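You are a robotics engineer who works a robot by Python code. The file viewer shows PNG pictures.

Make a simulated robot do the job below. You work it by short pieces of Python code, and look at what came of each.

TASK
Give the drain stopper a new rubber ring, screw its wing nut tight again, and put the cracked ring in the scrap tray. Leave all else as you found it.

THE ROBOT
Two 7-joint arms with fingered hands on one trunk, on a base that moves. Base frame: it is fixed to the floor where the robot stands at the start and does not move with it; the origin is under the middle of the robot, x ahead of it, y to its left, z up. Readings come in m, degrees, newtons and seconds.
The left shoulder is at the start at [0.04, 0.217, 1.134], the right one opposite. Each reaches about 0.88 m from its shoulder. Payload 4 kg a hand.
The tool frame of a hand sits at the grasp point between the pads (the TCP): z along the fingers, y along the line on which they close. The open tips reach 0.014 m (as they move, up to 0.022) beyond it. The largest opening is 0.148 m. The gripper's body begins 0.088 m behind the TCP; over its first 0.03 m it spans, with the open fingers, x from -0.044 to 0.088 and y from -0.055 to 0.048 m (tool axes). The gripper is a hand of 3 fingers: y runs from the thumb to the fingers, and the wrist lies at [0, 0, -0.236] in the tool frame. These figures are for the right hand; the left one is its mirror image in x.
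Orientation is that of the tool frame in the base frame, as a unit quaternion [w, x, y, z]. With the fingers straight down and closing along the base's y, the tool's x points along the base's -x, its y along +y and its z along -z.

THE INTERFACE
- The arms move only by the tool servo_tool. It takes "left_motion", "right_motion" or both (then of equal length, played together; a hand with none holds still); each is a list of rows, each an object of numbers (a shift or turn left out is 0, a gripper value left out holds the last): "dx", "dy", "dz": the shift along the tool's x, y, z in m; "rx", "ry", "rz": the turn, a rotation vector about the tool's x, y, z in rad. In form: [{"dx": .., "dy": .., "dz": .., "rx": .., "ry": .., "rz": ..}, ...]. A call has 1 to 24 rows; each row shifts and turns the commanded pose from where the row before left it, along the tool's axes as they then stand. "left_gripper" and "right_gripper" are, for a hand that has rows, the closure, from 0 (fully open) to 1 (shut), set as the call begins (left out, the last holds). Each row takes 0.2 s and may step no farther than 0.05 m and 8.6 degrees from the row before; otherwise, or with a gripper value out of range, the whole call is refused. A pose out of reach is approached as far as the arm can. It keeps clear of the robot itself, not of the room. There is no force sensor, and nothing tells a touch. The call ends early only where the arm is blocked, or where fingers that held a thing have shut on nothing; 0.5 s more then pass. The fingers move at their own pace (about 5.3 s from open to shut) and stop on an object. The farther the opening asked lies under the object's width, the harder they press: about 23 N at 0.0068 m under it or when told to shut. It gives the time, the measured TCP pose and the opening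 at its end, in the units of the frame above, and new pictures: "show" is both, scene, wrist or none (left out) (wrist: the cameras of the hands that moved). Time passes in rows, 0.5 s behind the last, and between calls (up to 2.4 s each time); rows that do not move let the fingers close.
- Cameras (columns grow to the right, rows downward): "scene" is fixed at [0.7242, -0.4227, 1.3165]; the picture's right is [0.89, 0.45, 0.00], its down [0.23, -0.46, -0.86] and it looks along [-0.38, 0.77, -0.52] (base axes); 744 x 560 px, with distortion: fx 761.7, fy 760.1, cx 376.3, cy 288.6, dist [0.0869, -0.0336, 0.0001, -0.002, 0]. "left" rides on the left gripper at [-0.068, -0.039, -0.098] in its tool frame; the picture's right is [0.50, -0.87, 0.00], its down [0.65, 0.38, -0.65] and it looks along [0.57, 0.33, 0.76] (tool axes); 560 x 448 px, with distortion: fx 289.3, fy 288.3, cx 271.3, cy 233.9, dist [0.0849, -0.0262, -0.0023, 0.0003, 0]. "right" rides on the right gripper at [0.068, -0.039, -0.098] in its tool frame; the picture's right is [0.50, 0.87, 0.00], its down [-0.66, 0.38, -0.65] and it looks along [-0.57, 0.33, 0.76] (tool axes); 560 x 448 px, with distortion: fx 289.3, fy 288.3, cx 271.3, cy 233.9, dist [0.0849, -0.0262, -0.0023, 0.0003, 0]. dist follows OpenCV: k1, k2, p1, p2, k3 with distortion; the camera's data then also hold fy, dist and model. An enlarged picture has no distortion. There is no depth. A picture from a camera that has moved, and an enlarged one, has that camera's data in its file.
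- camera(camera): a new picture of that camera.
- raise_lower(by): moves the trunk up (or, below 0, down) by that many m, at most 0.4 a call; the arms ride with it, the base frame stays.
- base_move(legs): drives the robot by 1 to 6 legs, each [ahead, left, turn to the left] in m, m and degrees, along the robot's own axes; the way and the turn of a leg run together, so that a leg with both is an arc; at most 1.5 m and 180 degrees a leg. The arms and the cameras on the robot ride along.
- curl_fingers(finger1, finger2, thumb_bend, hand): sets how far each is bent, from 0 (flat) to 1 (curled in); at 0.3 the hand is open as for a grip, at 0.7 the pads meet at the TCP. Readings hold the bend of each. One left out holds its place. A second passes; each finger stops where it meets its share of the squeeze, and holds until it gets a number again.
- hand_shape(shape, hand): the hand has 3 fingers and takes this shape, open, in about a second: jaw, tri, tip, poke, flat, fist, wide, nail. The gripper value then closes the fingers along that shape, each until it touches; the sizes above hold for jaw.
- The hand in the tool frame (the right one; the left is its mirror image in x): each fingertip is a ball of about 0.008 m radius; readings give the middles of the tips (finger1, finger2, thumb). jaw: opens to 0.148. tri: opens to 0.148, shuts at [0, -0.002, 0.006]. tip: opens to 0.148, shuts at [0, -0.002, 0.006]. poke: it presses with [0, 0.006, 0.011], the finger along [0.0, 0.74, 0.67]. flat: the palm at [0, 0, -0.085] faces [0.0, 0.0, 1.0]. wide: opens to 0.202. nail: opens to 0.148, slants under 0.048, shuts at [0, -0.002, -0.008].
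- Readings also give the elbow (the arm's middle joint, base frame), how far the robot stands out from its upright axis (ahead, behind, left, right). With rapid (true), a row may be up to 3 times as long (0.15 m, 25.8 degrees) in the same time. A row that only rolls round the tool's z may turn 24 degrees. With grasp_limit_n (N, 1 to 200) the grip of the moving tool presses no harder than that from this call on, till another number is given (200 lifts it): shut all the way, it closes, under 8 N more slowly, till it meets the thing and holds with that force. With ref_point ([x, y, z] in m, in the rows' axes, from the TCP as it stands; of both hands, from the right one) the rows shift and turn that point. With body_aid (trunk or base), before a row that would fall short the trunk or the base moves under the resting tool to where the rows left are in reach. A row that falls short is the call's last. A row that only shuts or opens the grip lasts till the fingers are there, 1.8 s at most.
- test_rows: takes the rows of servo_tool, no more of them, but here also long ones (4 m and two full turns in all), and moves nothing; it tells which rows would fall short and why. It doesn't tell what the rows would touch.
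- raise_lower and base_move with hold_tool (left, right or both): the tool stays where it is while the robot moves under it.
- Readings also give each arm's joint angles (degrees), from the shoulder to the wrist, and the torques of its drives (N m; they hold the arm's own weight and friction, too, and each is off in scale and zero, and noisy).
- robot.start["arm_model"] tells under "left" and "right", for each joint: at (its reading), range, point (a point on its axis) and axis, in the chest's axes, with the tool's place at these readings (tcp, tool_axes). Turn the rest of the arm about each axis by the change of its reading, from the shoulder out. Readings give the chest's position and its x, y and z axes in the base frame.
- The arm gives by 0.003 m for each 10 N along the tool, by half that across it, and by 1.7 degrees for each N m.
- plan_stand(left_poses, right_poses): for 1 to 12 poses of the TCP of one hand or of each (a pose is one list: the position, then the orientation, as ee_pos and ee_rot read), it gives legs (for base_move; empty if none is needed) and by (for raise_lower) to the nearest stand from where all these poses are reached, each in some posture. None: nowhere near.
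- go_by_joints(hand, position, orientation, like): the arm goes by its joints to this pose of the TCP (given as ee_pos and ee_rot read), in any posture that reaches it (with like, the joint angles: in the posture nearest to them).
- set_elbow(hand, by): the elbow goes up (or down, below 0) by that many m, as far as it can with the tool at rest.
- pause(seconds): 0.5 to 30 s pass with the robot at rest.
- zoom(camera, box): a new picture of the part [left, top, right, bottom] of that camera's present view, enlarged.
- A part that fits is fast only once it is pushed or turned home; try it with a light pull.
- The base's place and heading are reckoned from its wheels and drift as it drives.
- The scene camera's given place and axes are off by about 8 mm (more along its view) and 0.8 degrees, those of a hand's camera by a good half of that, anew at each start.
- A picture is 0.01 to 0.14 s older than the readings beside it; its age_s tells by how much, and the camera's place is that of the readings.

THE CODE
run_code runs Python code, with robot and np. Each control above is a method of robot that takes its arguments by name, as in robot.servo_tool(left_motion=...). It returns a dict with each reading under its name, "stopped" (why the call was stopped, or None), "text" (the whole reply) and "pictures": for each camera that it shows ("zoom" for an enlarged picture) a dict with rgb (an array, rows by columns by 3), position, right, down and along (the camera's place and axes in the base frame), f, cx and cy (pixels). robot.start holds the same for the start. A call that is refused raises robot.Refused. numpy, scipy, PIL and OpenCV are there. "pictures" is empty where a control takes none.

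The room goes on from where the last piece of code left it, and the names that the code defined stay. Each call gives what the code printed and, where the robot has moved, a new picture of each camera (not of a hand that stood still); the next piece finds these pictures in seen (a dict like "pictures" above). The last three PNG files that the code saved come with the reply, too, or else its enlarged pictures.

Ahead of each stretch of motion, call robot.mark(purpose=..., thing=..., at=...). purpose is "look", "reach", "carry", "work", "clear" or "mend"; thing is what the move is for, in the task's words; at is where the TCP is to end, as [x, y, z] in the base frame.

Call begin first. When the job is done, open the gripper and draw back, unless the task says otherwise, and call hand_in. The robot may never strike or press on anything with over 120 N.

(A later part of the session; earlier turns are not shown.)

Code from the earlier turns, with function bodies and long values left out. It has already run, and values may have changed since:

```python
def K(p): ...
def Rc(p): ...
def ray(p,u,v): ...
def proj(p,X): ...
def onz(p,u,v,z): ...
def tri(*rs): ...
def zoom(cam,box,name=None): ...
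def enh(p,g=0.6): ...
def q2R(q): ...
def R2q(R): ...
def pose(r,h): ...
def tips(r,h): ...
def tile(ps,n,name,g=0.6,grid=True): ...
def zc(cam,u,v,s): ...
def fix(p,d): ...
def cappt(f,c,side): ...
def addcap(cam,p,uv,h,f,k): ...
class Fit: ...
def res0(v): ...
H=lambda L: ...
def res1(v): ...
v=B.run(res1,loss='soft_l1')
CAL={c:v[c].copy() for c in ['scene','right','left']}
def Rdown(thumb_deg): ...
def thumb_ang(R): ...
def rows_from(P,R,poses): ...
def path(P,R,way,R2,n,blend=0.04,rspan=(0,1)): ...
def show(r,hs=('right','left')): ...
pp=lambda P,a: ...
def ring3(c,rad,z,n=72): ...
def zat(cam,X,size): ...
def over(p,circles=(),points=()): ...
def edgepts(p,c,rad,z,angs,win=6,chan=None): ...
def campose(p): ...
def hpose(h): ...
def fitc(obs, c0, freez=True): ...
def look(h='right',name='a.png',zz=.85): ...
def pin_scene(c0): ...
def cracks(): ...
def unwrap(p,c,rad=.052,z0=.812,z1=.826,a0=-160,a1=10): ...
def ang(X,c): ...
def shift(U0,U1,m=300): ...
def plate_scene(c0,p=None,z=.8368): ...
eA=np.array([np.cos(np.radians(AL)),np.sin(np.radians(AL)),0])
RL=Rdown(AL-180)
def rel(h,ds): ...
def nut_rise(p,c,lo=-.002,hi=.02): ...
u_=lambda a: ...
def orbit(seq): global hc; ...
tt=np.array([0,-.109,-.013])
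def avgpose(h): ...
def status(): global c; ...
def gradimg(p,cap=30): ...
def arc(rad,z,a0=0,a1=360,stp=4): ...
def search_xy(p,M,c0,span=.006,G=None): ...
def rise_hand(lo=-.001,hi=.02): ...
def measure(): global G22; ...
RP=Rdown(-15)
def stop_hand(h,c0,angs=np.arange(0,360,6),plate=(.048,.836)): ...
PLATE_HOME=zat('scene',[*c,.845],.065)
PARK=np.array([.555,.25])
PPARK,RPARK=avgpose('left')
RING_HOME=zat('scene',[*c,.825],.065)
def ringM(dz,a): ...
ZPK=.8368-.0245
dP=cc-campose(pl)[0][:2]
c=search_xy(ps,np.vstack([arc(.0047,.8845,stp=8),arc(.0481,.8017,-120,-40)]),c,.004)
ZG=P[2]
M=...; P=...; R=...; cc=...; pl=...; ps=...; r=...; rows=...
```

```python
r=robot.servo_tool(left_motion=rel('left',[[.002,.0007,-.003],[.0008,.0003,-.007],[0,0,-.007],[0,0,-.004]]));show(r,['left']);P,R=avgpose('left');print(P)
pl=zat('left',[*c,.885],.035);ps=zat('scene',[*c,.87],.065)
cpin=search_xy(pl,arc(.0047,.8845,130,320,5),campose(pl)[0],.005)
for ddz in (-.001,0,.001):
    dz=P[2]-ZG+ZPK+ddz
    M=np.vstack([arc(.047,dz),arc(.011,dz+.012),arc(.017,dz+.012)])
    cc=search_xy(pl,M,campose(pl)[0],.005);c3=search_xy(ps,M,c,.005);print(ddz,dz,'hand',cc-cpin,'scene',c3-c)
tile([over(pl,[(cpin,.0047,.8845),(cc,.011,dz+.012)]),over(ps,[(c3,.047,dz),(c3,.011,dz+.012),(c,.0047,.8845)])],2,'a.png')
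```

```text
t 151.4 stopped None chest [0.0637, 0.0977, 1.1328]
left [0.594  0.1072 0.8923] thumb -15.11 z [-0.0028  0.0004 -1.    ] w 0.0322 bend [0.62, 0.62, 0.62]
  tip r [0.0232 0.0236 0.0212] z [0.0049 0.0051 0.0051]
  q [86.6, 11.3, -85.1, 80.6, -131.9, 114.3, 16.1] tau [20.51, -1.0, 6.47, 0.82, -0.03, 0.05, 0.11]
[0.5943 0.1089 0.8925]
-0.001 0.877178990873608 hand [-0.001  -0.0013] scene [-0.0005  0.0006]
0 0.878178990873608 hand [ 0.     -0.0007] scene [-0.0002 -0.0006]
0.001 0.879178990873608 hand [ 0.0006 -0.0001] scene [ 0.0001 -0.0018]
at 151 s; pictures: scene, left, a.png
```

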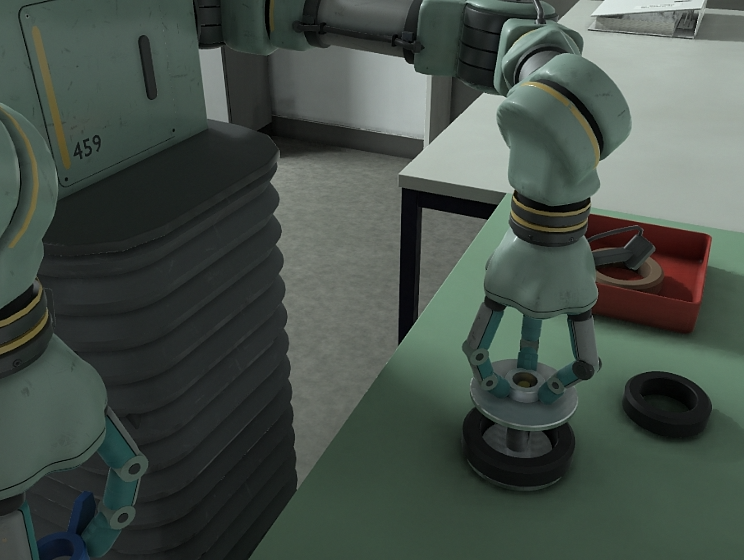

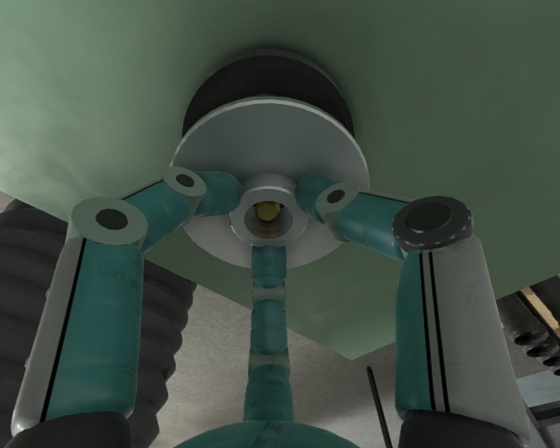

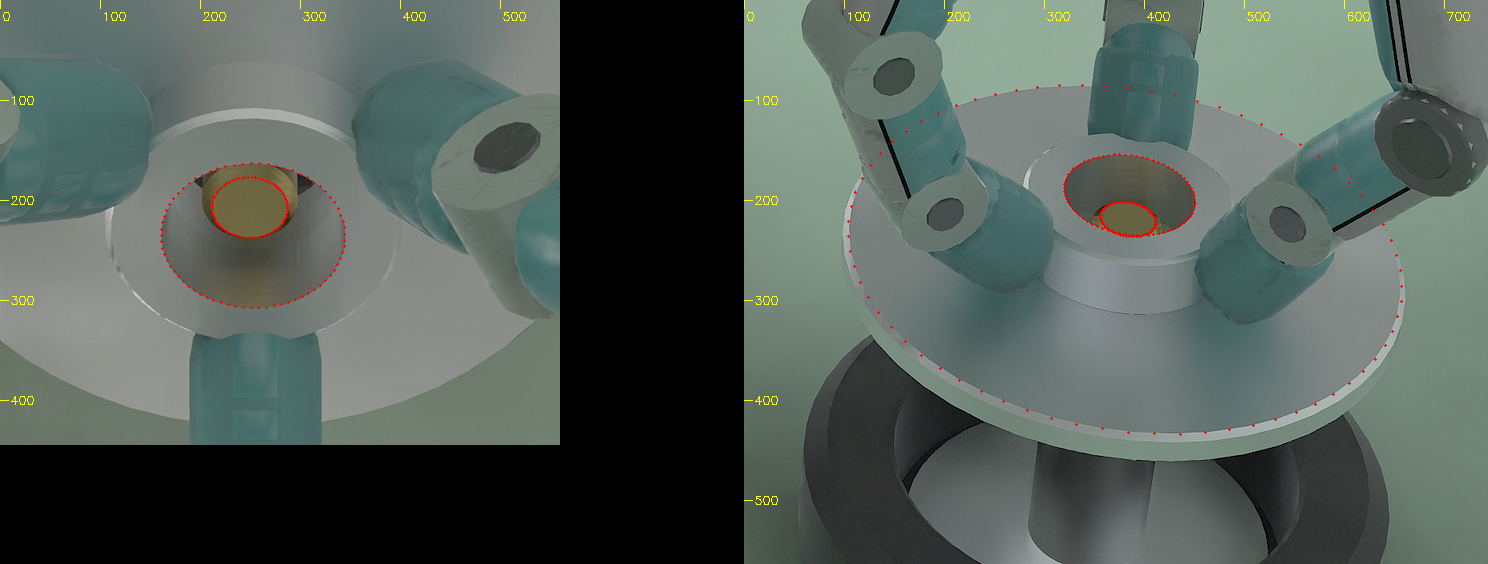

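```python
z0=avgpose('left')[0][2]
r=robot.servo_tool(left_motion=rel('left',[[.0001,.0006,-.002],[0,0,-.002],[0,0,-.003],[0,0,-.004]]));show(r,['left'])
z1_=avgpose('left')[0][2];print(z0-z1_)
if z0-z1_>.009 and r['left_joint torques'][0]>18.3:
    r=robot.servo_tool(left_motion=rel('left',[[0,0,-.006],[0,0,-.008],[0,0,-.008],[0,0,-.005],[0,0,-.003],[0,0,-.003]]));show(r,['left']);print(avgpose('left')[0])
ps=zat('scene',[*c,.845],.065);c=search_xy(ps,np.vstack([arc(.0047,.8845,stp=8)]),c,.004);print(c)
tile([over(ps,[(c,*v['ptop']),(c,.0047,.8845)]),PLATE_HOME],2,'a.png')
```

```text
t 152.8 stopped None chest [0.0637, 0.0977, 1.1328]
left [0.5957 0.1087 0.8817] thumb -15.11 z [-0.0004 -0.0028 -1.    ] w 0.0322 bend [0.62, 0.62, 0.62]
  tip r [0.022  0.0236 0.0212] z [0.0053 0.0051 0.0051]
  q [85.5, 11.3, -85.4, 80.5, -132.4, 113.3, 16.4] tau [20.49, -0.7, 6.52, 1.37, 0.0, 0.07, 0.13]
0.011239203294218014
t 154.6 stopped None chest [0.0639, 0.0977, 1.1339]
left [0.5956 0.1081 0.8499] thumb -15.11 z [ 0.0012 -0.0016 -1.    ] w 0.0322 bend [0.63, 0.62, 0.62]
  tip r [0.0226 0.0242 0.0212] z [0.0055 0.0044 0.0051]
  q [81.5, 11.1, -84.9, 80.0, -135.4, 111.8, 16.7] tau [18.73, -1.34, 5.29, 0.74, 0.02, -0.06, 0.09]
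[0.5949 0.1094 0.8497]
[0.5946 0.1067]
at 155 s; pictures: scene, left, a.png
```

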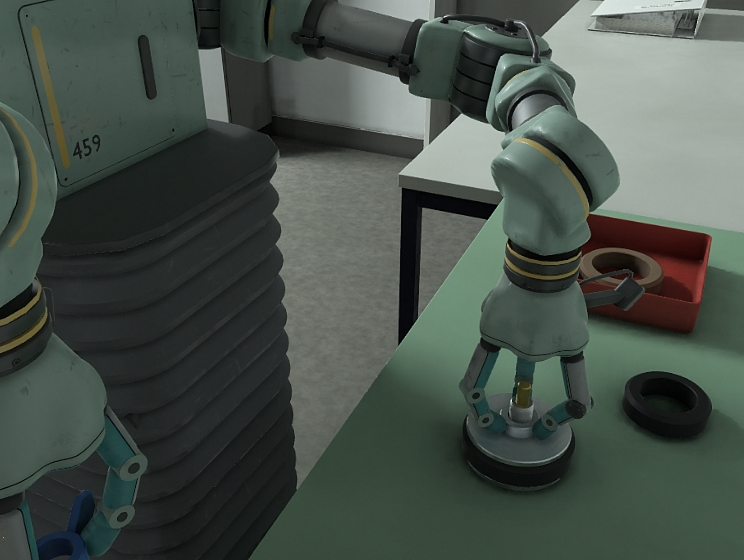

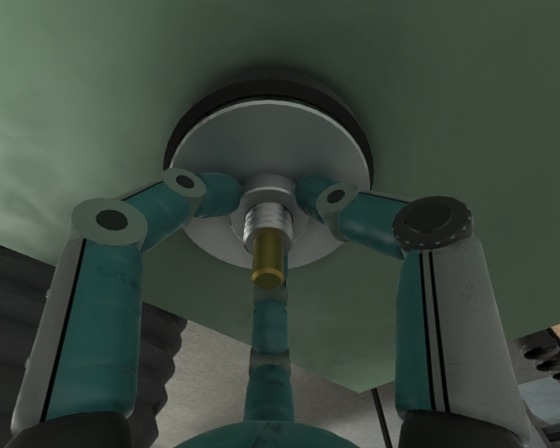

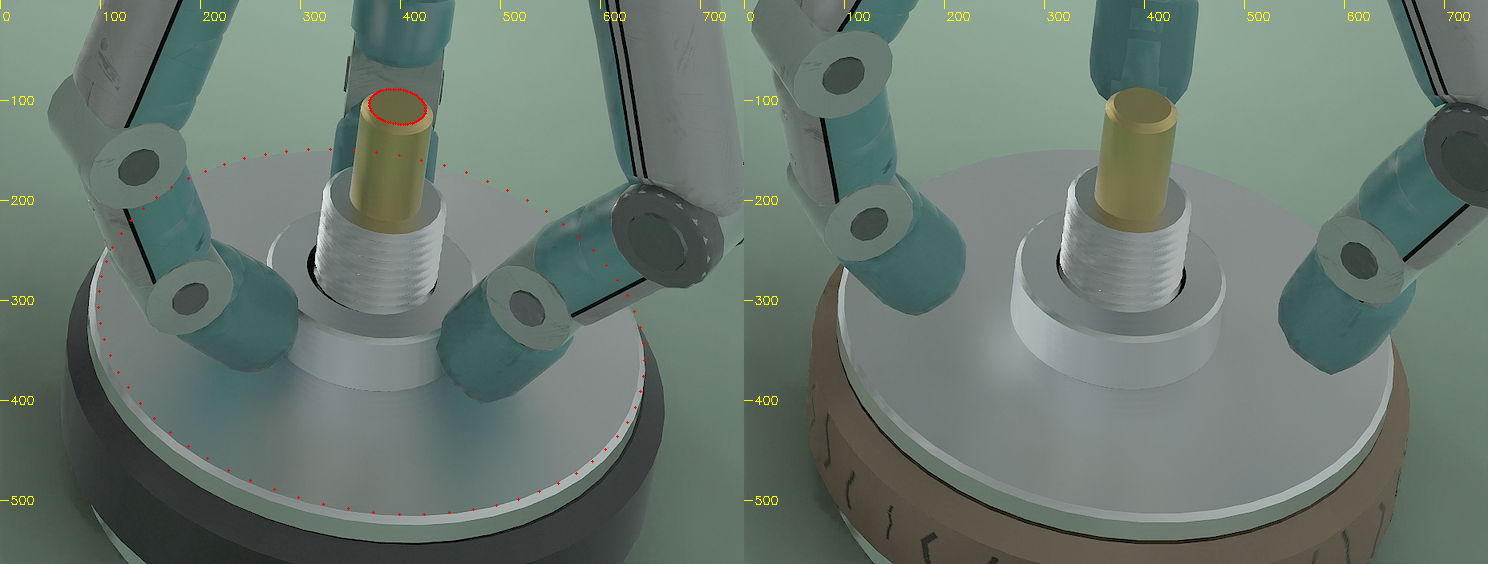

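```python
LW=np.array([.485,.291,.885])
robot.mark(purpose='clear',thing='top plate of the drain stopper',at=[float(x) for x in LW])
r=robot.servo_tool(left_motion=[{'dz':-.002},{}],left_gripper=0.0,grasp_limit_n=200);print(r['left_grip_width'])
P,R=avgpose('left')
Lr=path(P,R,[[P[0],P[1],.93],[.53,.215,.925],LW],RL,13,blend=.03,rspan=(.15,1))+[{}]*7
P,R=avgpose('right');RN=Rdown(190)
Rr=[{}]*3+path(P,R,[[.594,.107,.935],[.594,.107,.908]],RN,17,blend=.025)
t=robot.test_rows(left_motion=Lr,right_motion=Rr)['text'];print(t)
if 'every row is in reach' in t and r['left_grip_width']>.045:
    robot.mark(purpose='carry',thing='wing nut',at=[.594,.107,.871])
    r=robot.servo_tool(left_motion=Lr,right_motion=Rr);show(r)
    c,_=plate_scene(c);print(c)
    pl=zat('right',[*c,.895],.04);ps=zat('scene',[*c,.88],.05)
    tile([pl,ps],2,'a.png')
```

```text
0.0707
every row is in reach
left fingertips at the last pose, as now bent (base frame): [[0.525, 0.364, 0.883], [0.4, 0.288, 0.883], [0.524, 0.227, 0.879]]
right fingertips at the last pose, as now bent (base frame): [[0.601, 0.129, 0.903], [0.607, 0.093, 0.902], [0.572, 0.104, 0.903]]
t 161.5 stopped None chest [0.0648, 0.1015, 1.1369]
right [0.5934 0.1084 0.9084] thumb -170.02 z [ 0.0002 -0.0028 -1.    ] w 0.0295 bend [0.62, 0.64, 0.62]
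  tip r [0.0223 0.0204 0.022 ] z [0.0051 0.0062 0.0055]
  q [103.6, 6.7, -110.5, 79.1, -99.2, 88.9, -148.3] tau [20.72, 0.15, 5.79, -1.7, -0.08, 0.07, 0.08]
left [0.4851 0.2907 0.8851] thumb -57.95 z [-0.0027 -0.0049 -1.    ] w 0.1478 bend [0.3, 0.3, 0.3]
  tip r [0.0816 0.0832 0.0818] z [0.0062 0.0065 0.0056]
  q [87.4, 44.5, -89.1, 119.8, -127.4, 109.4, -18.0] tau [14.99, 0.58, 5.74, 0.81, 0.01, -0.03, 0.08]
[0.5941 0.106 ]
at 162 s; pictures: scene, right, left, a.png
```

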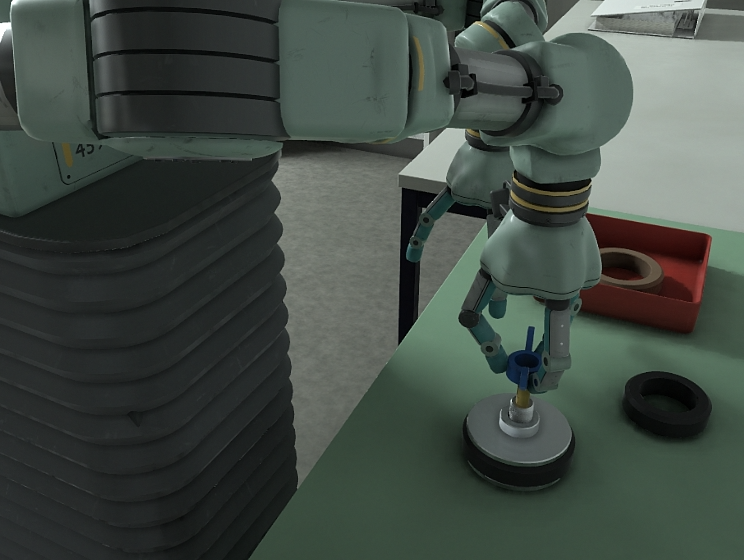

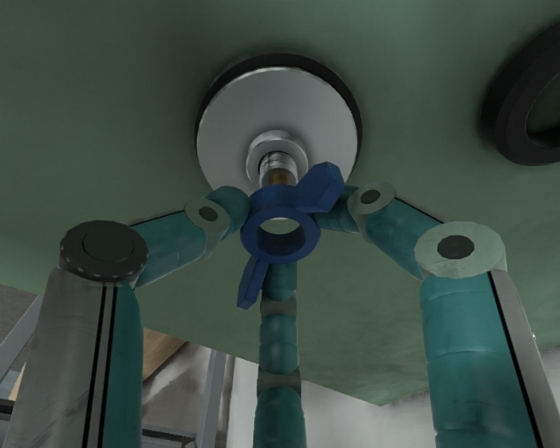

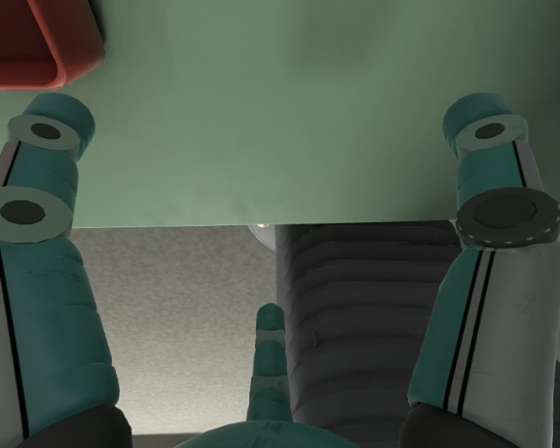

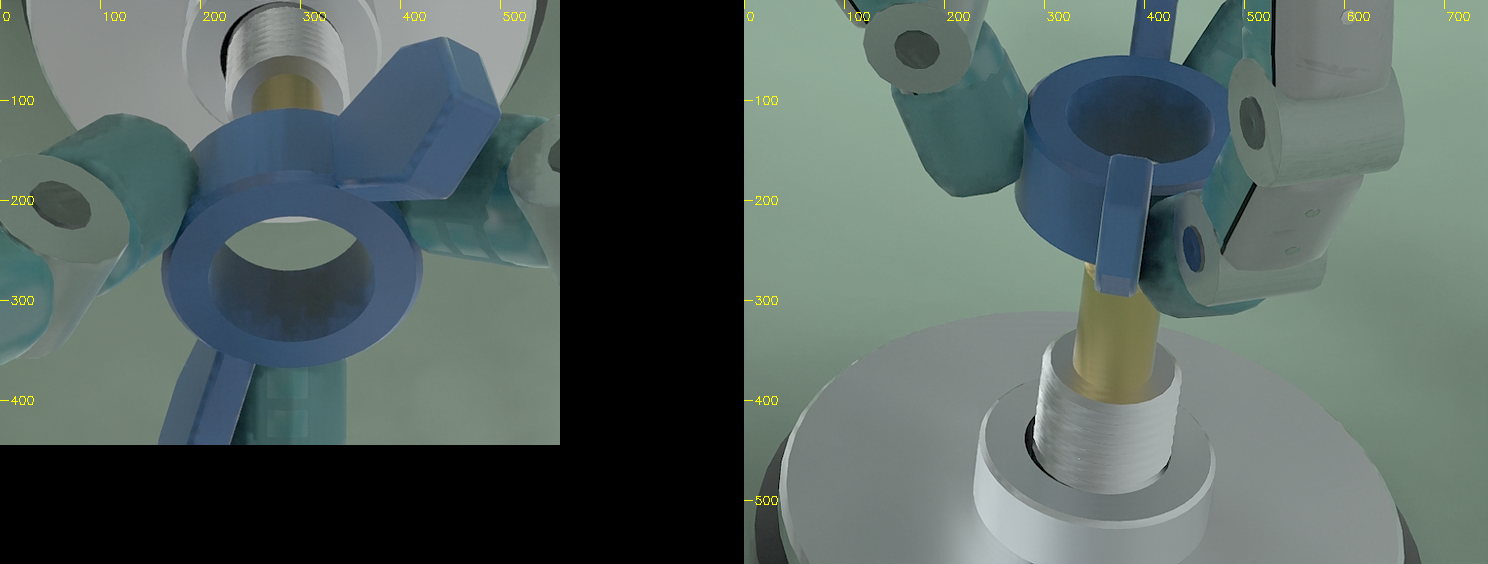

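```python
def nutM(d,a): return np.vstack([arc(v['ntop'][0],v['ntop'][1]+d),arc(.011,.8644+d),arc(v['nbot'][0],v['nbot'][1]+d,a-70,a+70)])
def nut_off(pl,ps,cs_,ch_,d0):
    a=ang(pl['position'],ch_);best=None
    for d in d0+np.arange(-.002,.0021,.0005):
        oh=search_xy(pl,nutM(d,a),ch_,.006)-ch_;os_=search_xy(ps,nutM(d,-75),cs_,.006)-cs_
        e=np.linalg.norm(oh-os_)
        if best is None or e<best[0]: best=(e,d,oh,os_)
    return best
cs_=np.array([.5946,.1067])
ch_=search_xy(pl,np.vstack([arc(.0061,.8645,50,210,6),arc(.0095,.8645,40,220,5)]),campose(pl)[0],.006)
b=nut_off(pl,ps,cs_,ch_,.045);print(b)
o=(b[2]+b[3])/2
if np.linalg.norm(o)<.004 and b[0]<.0015:
    dz=b[1]-.020
    r=robot.servo_tool(right_motion=rel('right',[[-o[0]*.7,-o[1]*.7,-dz*.2],[-o[0]*.3,-o[1]*.3,-dz*.3],[0,0,-dz*.3],[0,0,-dz*.2]]));show(r,['right'])
    pl=zat('right',[*c,.885],.035);ps=zat('scene',[*c,.875],.045)
    ch_=search_xy(pl,arc(.0047,.8845,stp=6),campose(pl)[0],.006);print(search_xy(ps,arc(.0047,.8845,stp=6),cs_,.002))
    b=nut_off(pl,ps,cs_,ch_,.020);print(b)
    tile([over(pl,[(ch_,.0047,.8845),(ch_+b[2],.011,.8644+b[1])]),over(ps,[(cs_,.0047,.8845),(cs_+b[3],.011,.8644+b[1])])],2,'a.png')
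```

```text
(np.float64(0.00022360679774996055), np.float64(0.0455), array([-0.0009,  0.001 ]), array([-0.001 ,  0.0011]))
t 162.9 stopped None chest [0.0648, 0.1016, 1.1369]
right [0.5943 0.1073 0.8825] thumb -170.02 z [ 0.0018 -0.0041 -1.    ] w 0.0296 bend [0.62, 0.64, 0.62]
  tip r [0.0223 0.0209 0.023 ] z [0.0051 0.0049 0.0059]
  q [101.1, 6.7, -111.4, 79.1, -100.5, 86.7, -147.0] tau [20.78, -0.47, 5.83, -1.43, -0.11, 0.04, 0.06]
[0.5947 0.1067]
(np.float64(0.00014999999999999736), np.float64(0.0205), array([-0.001 , -0.0009]), array([-0.001 , -0.0008]))
at 163 s; pictures: scene, right, a.png
```

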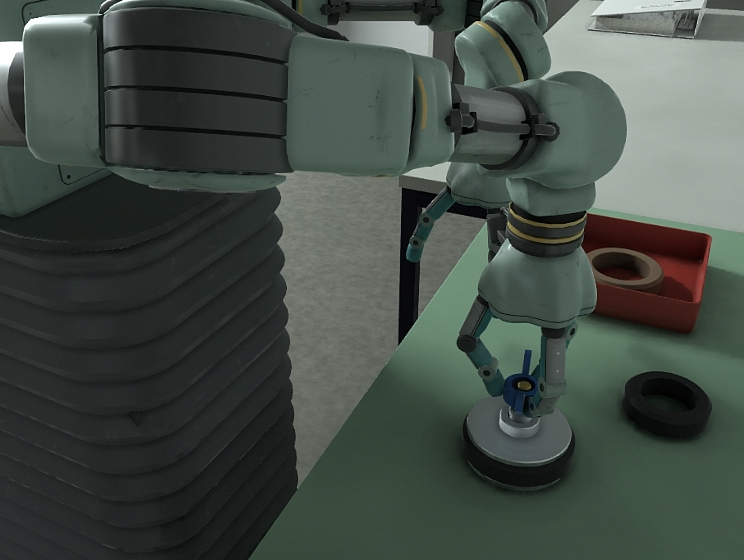

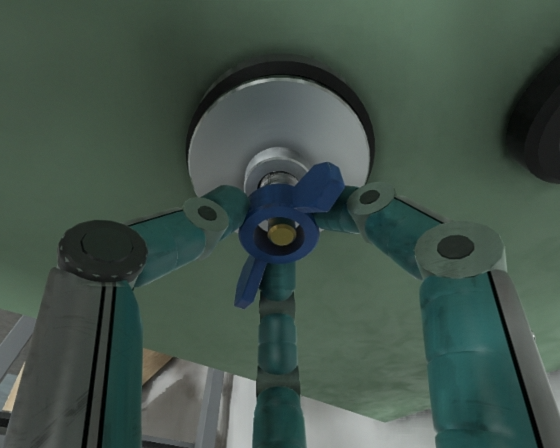

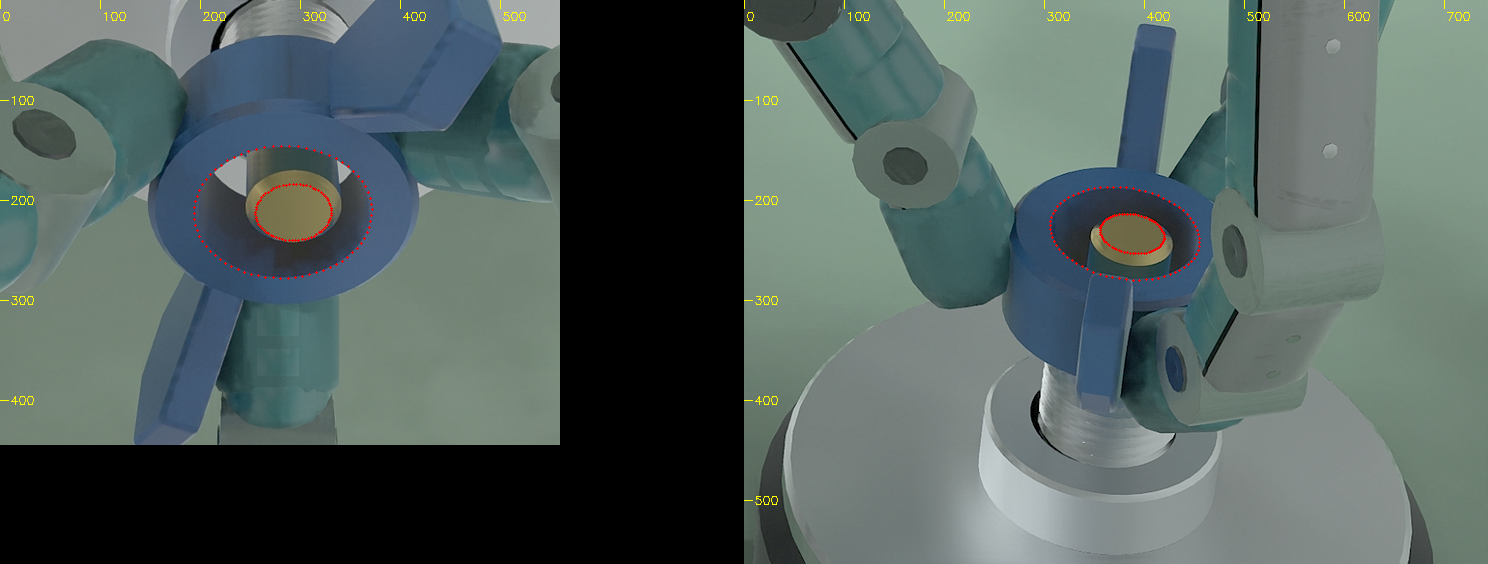

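```python
r=robot.servo_tool(right_motion=rel('right',[[.0011,.0009,-.001],[0,0,-.002],[0,0,-.003],[0,0,-.003],[0,0,-.003],[0,0,-.0025]]));show(r,['right'])
def nutcheck(d0):
    global cs_,pl,ps,ch_
    pl=zat('right',[*c,.88],.04);ps=zat('scene',[*c,.868],.05)
    ch_=search_xy(pl,arc(.0047,.8845,stp=6),campose(pl)[0],.006);cs_=search_xy(ps,arc(.0047,.8845,stp=6),cs_,.004);print('pin',cs_)
    b=nut_off(pl,ps,cs_,ch_,d0);print(b,'rise',nut_rise(ps,cs_))
    tile([over(pl,[(ch_,.0047,.8845),(ch_+b[2],.011,.8644+b[1])]),over(ps,[(cs_,.0047,.8845),(cs_+b[3],.011,.8644+b[1])])],2,'a.png')
nutcheck(.008)
```

```text
t 164.7 stopped None chest [0.0653, 0.1007, 1.1349]
right [0.5964 0.1067 0.8703] thumb -170.02 z [-0.0013 -0.0015 -1.    ] w 0.0301 bend [0.63, 0.64, 0.62]
  tip r [0.0223 0.0197 0.022 ] z [0.0051 0.0054 0.0052]
  q [99.7, 6.3, -111.8, 78.1, -100.9, 85.7, -146.9] tau [19.91, -0.54, 5.04, -2.02, -0.38, -0.3, 0.01]
pin [0.595  0.1066]
(np.float64(0.0004472135954999335), np.float64(0.0085), array([-0.0001,  0.    ]), array([ 0.    , -0.0003])) rise 0.008149999999999982
at 165 s; pictures: scene, right, a.png
```

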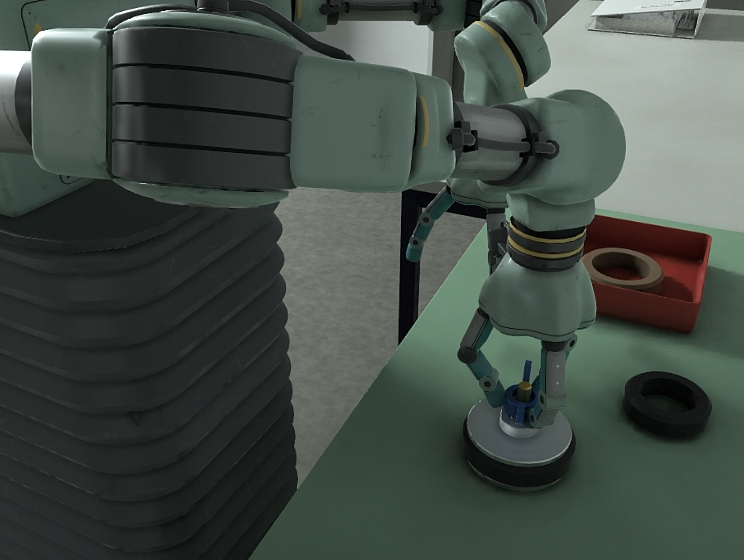

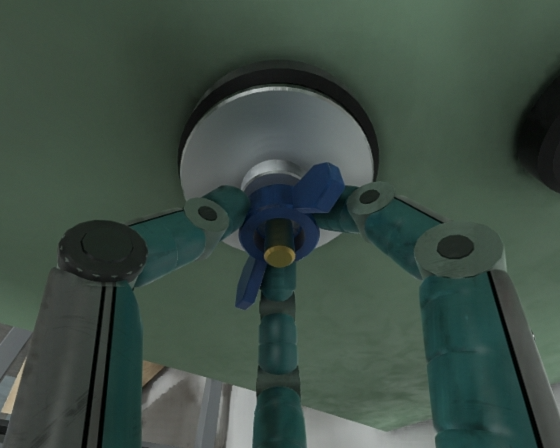

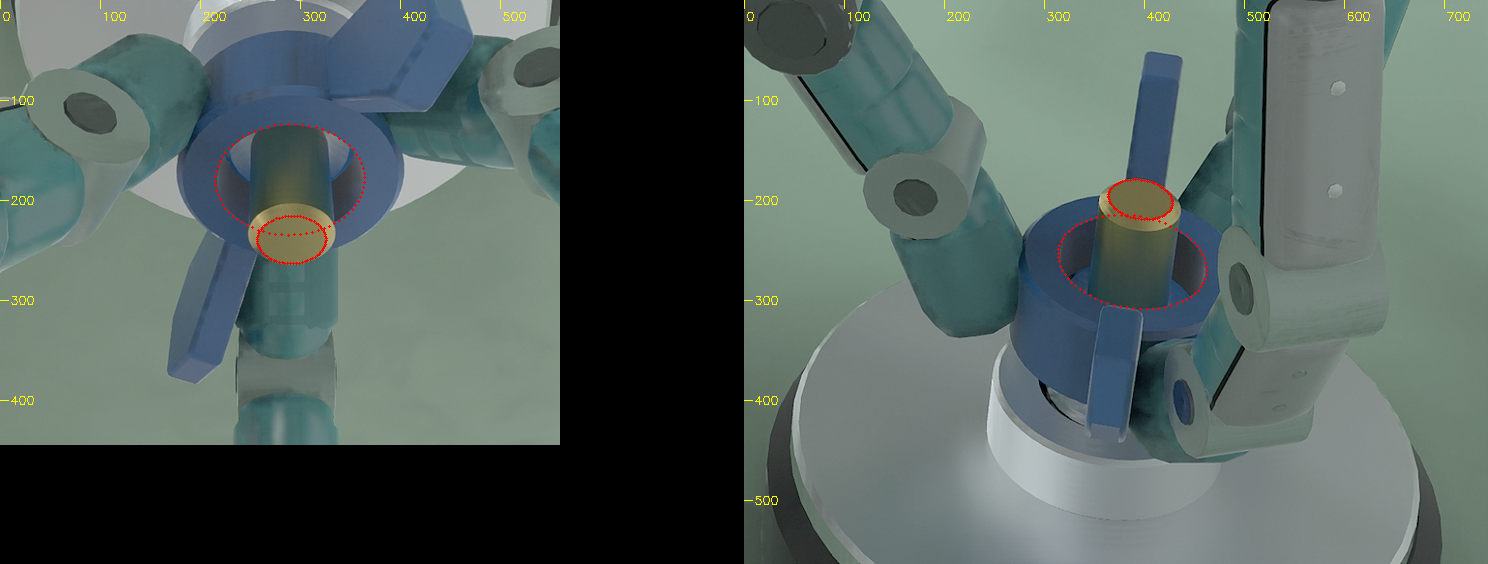

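```python
robot.mark(purpose='work',thing='wing nut',at=[.595,.107,.870])
r=robot.servo_tool(right_motion=[{'rz':np.radians(8),'dz':.0007}]+[{'rz':np.radians(a)} for a in (16,22,22,20,12)]);show(r,['right'])
nutcheck(.0075)
```

```text
t 166.5 stopped None chest [0.0656, 0.1009, 1.1348]
right [0.5962 0.1068 0.8695] thumb 90.23 z [ 0.002  0.002 -1.   ] w 0.0304 bend [0.63, 0.64, 0.62]
  tip r [0.0223 0.0201 0.022 ] z [0.0051 0.0057 0.0052]
  q [96.8, 7.4, -107.0, 78.1, -106.7, 90.1, -48.2] tau [19.66, -0.25, 5.1, -0.86, -0.35, 0.0, 0.14]
pin [0.5979 0.1062]
(np.float64(0.00020615528128088725), np.float64(0.0075), array([-0.0001,  0.    ]), array([-0.0001,  0.0003])) rise 0.0075999999999999835
at 166 s; pictures: scene, right, a.png
```

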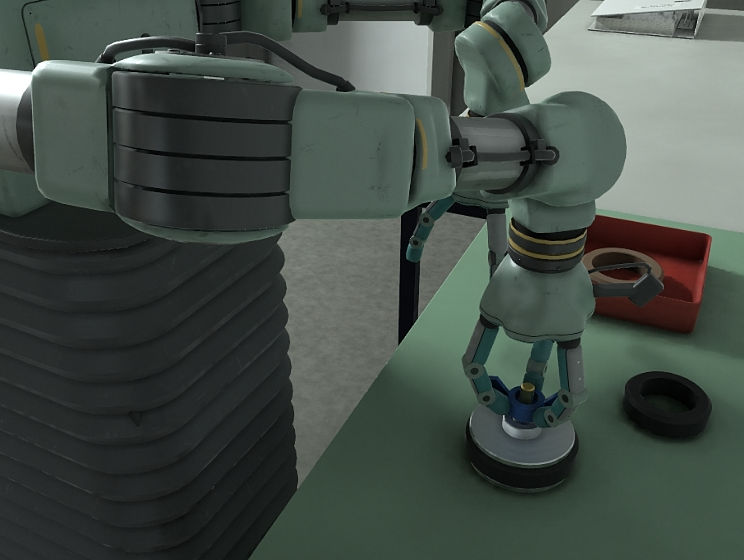

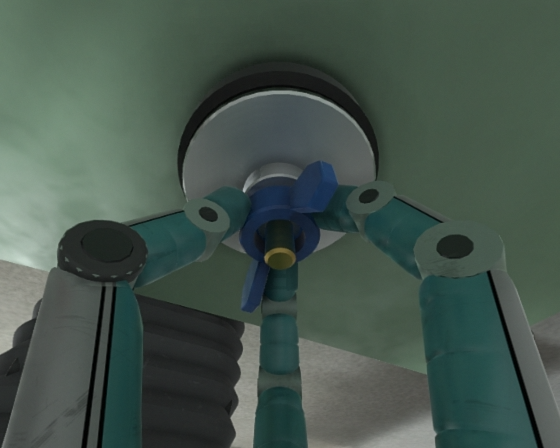

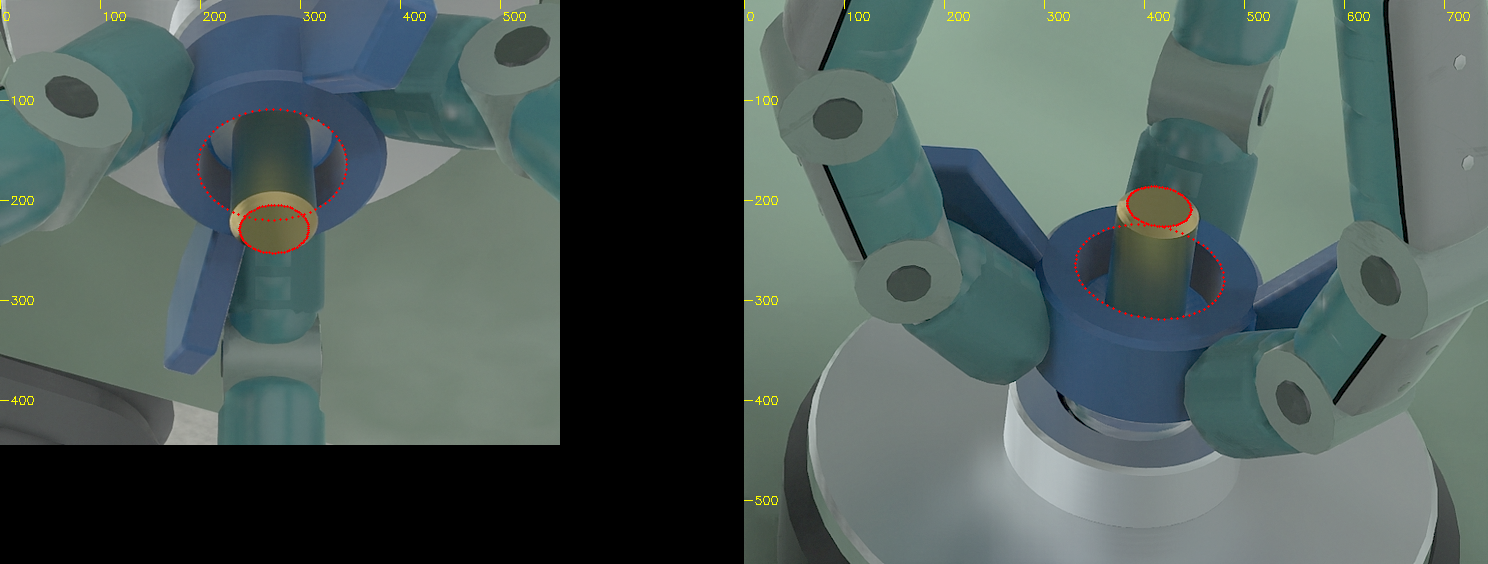

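```python
c=cs_.copy()
tipgoal=np.r_[c,.845]+.041*eA;G=tipgoal-RL@tt
robot.mark(purpose='reach',thing='drain stopper',at=[float(x) for x in G])
r=robot.hand_shape(shape='wide',hand='left')
P,R=avgpose('left')
Lr=path(P,R,[G+.018*eA+[0,0,.028],G+[.001,0,.004]],RL,9,blend=.015)
Rr=[{'dz':-.002}]+[{}]*3+[{'dz':-.003}]*4+[{}]
r=robot.servo_tool(left_motion=Lr,right_motion=Rr,right_gripper=0.2);show(r)
cs_=search_xy(zat('scene',[*c,.87],.04),arc(.0047,.8845,stp=6),c,.004);print(cs_)
print(tips(r,'left')-np.r_[c,0]);print(tips(r,'right')-np.r_[c,0])
```

```text
t 169.8 stopped None chest [0.0651, 0.1007, 1.1359]
right [0.5955 0.1073 0.8831] thumb 90.23 z [ 0.002  0.    -1.   ] w 0.1167 bend [0.38, 0.38, 0.39]
  tip r [0.0663 0.067  0.0671] z [0.0065 0.0057 0.0067]
  q [98.2, 7.5, -106.7, 78.6, -106.0, 91.1, -48.5] tau [20.94, 0.21, 5.84, -1.03, -0.21, -0.08, 0.09]
left [0.5186 0.2327 0.8355] thumb -58.53 z [-0.0002  0.0082 -1.    ] w 0.1995 bend [0.05, 0.05, 0.0]
  tip r [0.1097 0.11   0.1075] z [-0.012  -0.0117 -0.0129]
  q [82.6, 33.3, -91.4, 109.3, -131.4, 105.6, -15.6] tau [16.67, 0.6, 6.0, 1.26, -0.1, -0.09, 0.14]
[0.5979 0.1062]
[[-0.0271  0.2229  0.8483]
 [-0.1894  0.1238  0.8472]
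 [-0.0232  0.0348  0.8476]]
[[ 0.0549 -0.0322  0.8767]
 [-0.0604 -0.0325  0.8773]
 [-0.003   0.0682  0.8764]]
at 170 s; pictures: scene, right, left, 518_zoom.png
```

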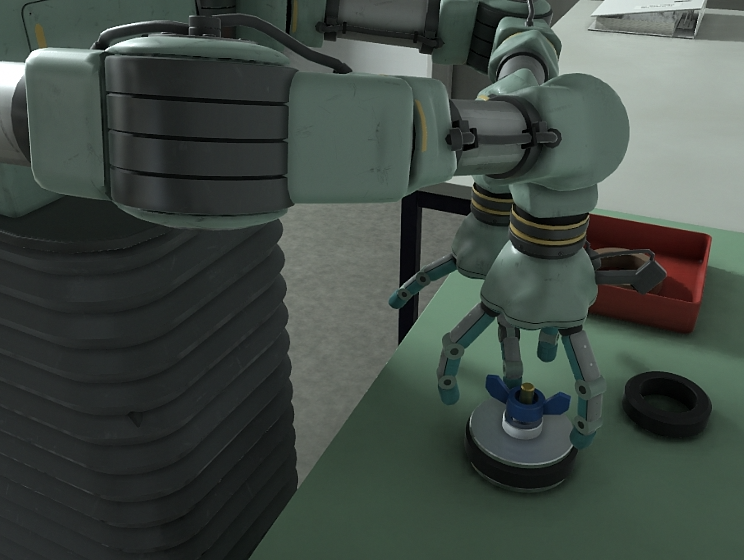

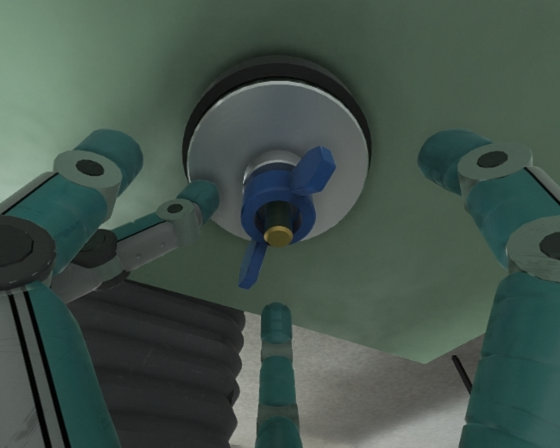

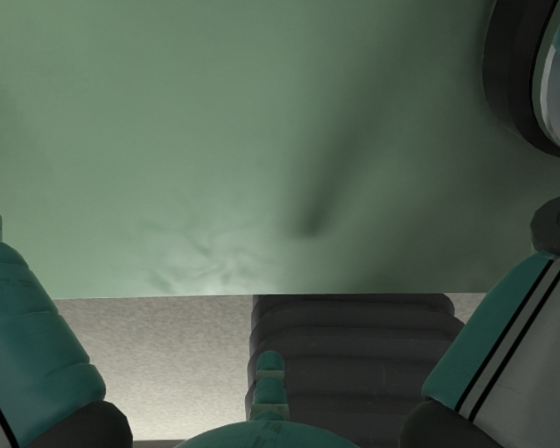

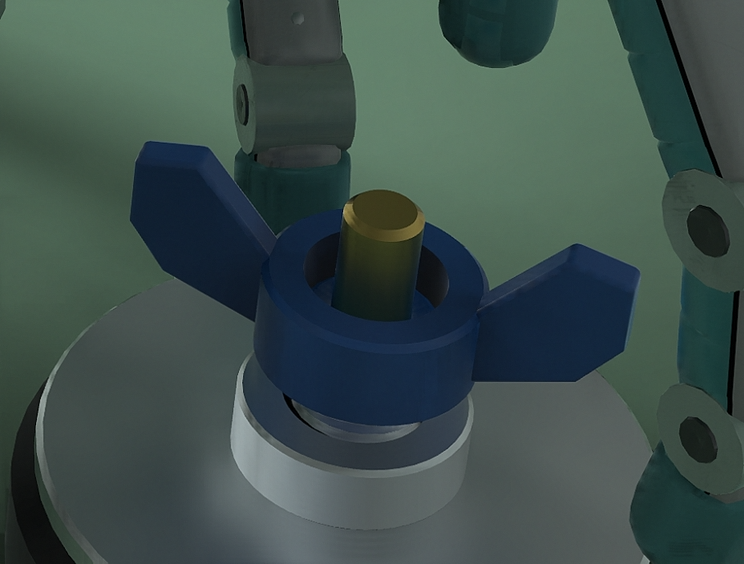

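```python
d,e,q=stop_hand('right',c);print(d,e)
pr=fix(seen['right'],CAL['right']);W0=ang(onz(pr,329,164,.8825),onz(pr,244,286,.8825));print('wing',W0)
robot.mark(purpose='work',thing='drain stopper',at=[float(G[0]),float(G[1]),0.822])
r=robot.servo_tool(left_motion=rel('left',[[.0005,0,-.006],[0,0,-.005],[0,0,-.0045],[0,0,-.004]]));show(r,['left'])
cn=search_xy(zat('scene',[*c,.87],.04),arc(.0047,.8845,stp=6),c,.005);print(cn-c)
F1=90.2;hc=np.r_[-d[:2]-(cn-c)-[.0003,-.0004],.883];c=cn
seq=[(80,.054,.883),(56,.039,.883)]+[(25-30*k,.033,.883-max(0,k-15)*.00017) for k in range(21)]+[(-595,.0325,.882)]
rows=orbit(seq);t=robot.test_rows(right_motion=rows)['text'];print(t)
robot.mark(purpose='work',thing='wing nut',at=[float(x) for x in np.r_[c,0]+hc])
if 'every row is in reach' in t and np.linalg.norm(d[:2])<.004:
    r=robot.servo_tool(right_motion=rows);show(r);print(tips(r,'right')-np.r_[c,0])
    cs_=c.copy();ps=zat('scene',[*c,.865],.05);cs_=search_xy(ps,arc(.0047,.8845,stp=6),c,.005);print(cs_,nut_rise(ps,cs_))
    dd,q=rise_hand();print(dd);tile([q,ps],2,'a.png')
```

```text
[ 0.0007  0.0001 -0.0468] 0.10599830767753228
wing 3.5885823567426667
t 171.2 stopped None chest [0.0639, 0.1008, 1.1363]
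left [0.5194 0.2332 0.8218] thumb -58.68 z [ 0.027  -0.0298 -0.9992] w 0.2017 bend [0.05, 0.05, 0.0]
  tip r [0.1097 0.11   0.1094] z [-0.012  -0.0117 -0.0138]
  q [80.1, 34.7, -90.8, 110.0, -133.0, 102.1, -14.8] tau [11.3, 0.05, 2.26, 0.46, -0.09, 0.36, 0.22]
[ 0.0005 -0.0008]
every row is in reach
right fingertips at the last pose, as now bent (base frame): [[0.636, 0.032, 0.873], [0.52, 0.032, 0.874], [0.578, 0.132, 0.874]]
t 177.4 stopped None chest [0.0628, 0.1002, 1.136]
right [0.5782 0.0646 0.88  ] thumb 90.34 z [ 0.004  0.002 -1.   ] w 0.1193 bend [0.38, 0.38, 0.38]
  tip r [0.0663 0.067  0.0674] z [0.0065 0.0057 0.0051]
  q [99.1, 14.6, -107.6, 88.0, -107.0, 89.4, -45.8] tau [20.62, -0.83, 6.15, -1.59, -0.33, -0.14, 0.14]
left [0.5211 0.2322 0.8217] thumb -58.32 z [ 0.0296 -0.0311 -0.9991] w 0.2017 bend [0.05, 0.05, 0.0]
  tip r [0.1097 0.11   0.1095] z [-0.012  -0.0117 -0.014 ]
  q [80.0, 34.6, -90.6, 109.8, -133.0, 102.1, -14.5] tau [11.6, 0.43, 1.18, 0.67, 0.39, 1.2, 0.08]
[[ 0.0372 -0.0739  0.8737]
 [-0.0781 -0.0744  0.874 ]
 [-0.0209  0.0267  0.875 ]]
[0.5984 0.1033] 0.004349999999999989
0.004300000000000003
at 177 s; pictures: scene, right, left, a.png
```

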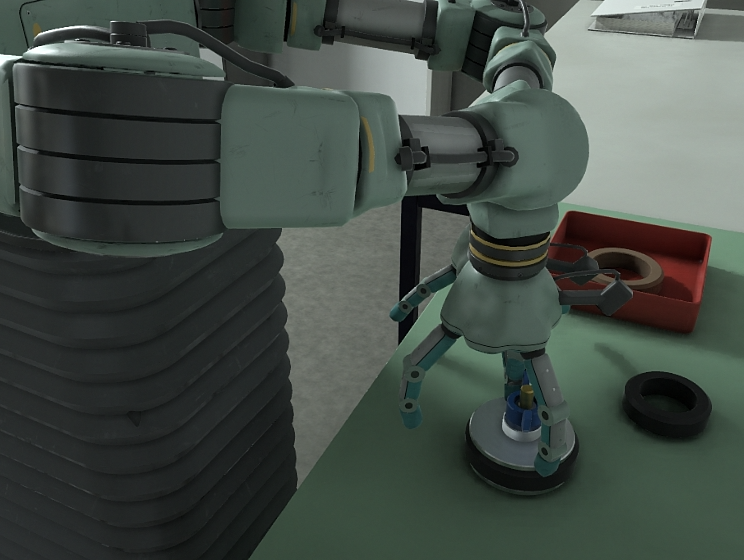

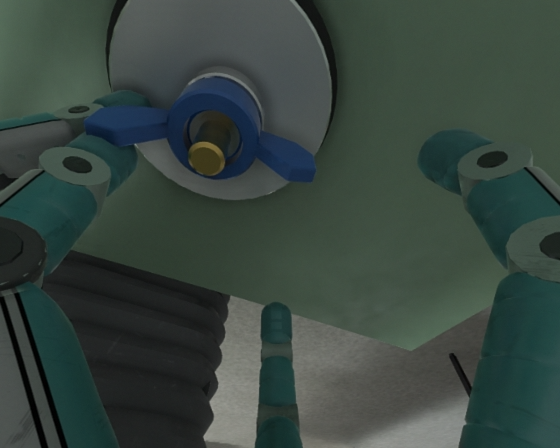

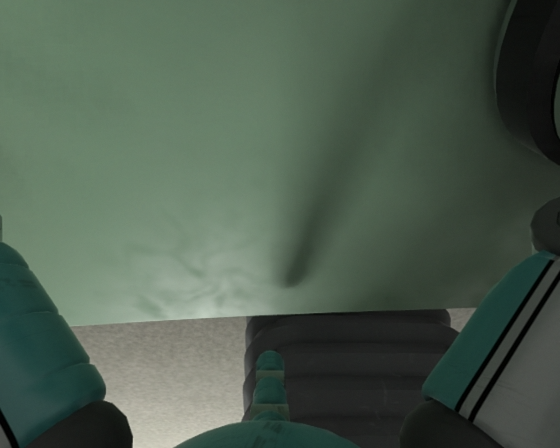

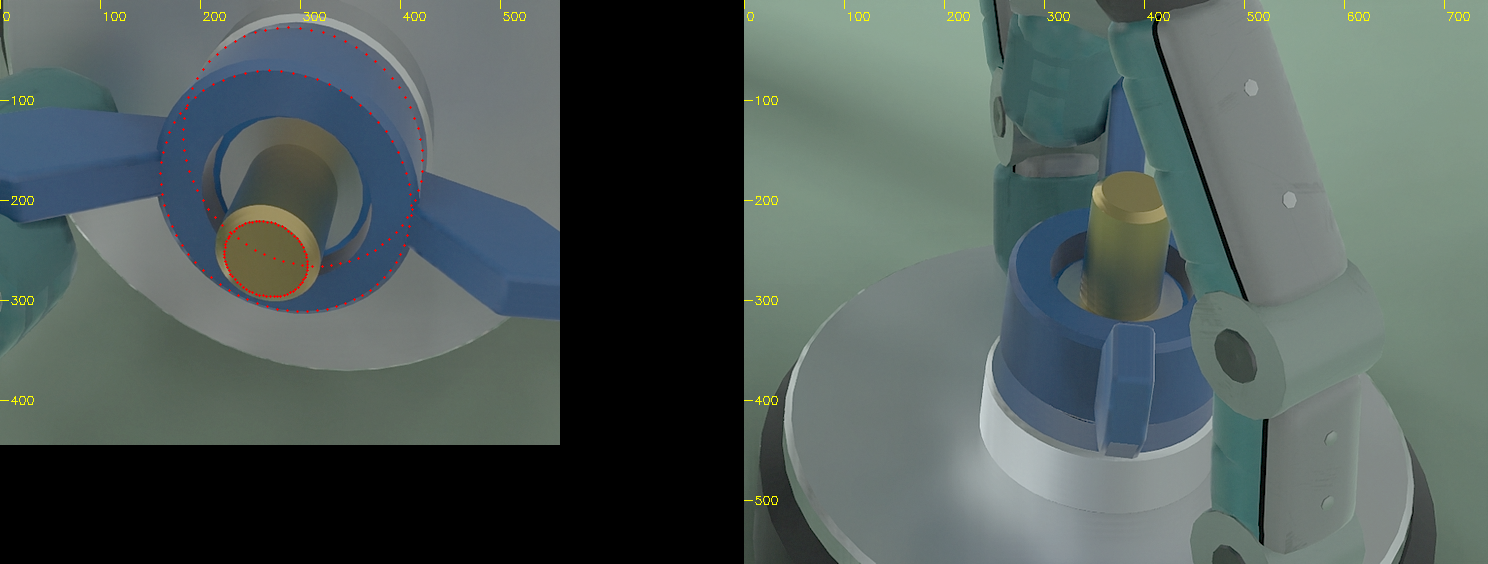

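```python
pr=fix(seen['right'],CAL['right']);W1=ang(onz(pr,87,126,.879),onz(pr,314,174,.879));print('wing',W1)
hc=hc-np.r_[cs_-c,0]+np.array([-.0005,0,0]);c=cs_.copy()
ths=-595-np.cumsum([20]+[30]*22+[18])
seq=[(t_,.0325,.882-k*.00007) for k,t_ in enumerate(ths)]
r=robot.servo_tool(right_motion=orbit(seq));show(r);print(tips(r,'right')-np.r_[c,0],tips(r,'left')[2]-np.r_[c,0])
ps=zat('scene',[*c,.865],.05);cs_=search_xy(ps,arc(.0047,.8845,stp=6),c,.005);print(cs_,nut_rise(ps,cs_))
dd,q=rise_hand();print(dd);tile([q,ps],2,'a.png')
```

```text
wing 107.93569132962253
t 182.8 stopped None chest [0.0629, 0.0998, 1.136]
right [0.5693 0.0542 0.8791] thumb 90.11 z [-0.     0.002 -1.   ] w 0.1191 bend [0.38, 0.38, 0.38]
  tip r [0.0663 0.067  0.0683] z [0.0065 0.0057 0.0061]
  q [99.5, 16.4, -108.1, 91.2, -107.2, 88.8, -44.1] tau [20.15, -0.52, 6.87, -1.03, -0.23, -0.31, 0.1]
left [0.5207 0.2303 0.823 ] thumb -58.33 z [ 0.0315 -0.0305 -0.999 ] w 0.2009 bend [0.05, 0.05, 0.0]
  tip r [0.1097 0.11   0.1095] z [-0.012  -0.0117 -0.014 ]
  q [80.0, 34.6, -90.6, 109.8, -133.0, 102.1, -14.4] tau [11.38, 0.37, 1.2, 0.47, 0.5, 1.35, 0.08]
[[ 0.0281 -0.0825  0.8725]
 [-0.0872 -0.0826  0.8733]
 [-0.03    0.0193  0.8731]] [-0.0215  0.0339  0.8416]
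[0.593  0.0993] 0.001499999999999994
0.0004000000000000006
at 183 s; pictures: scene, right, a.png
```

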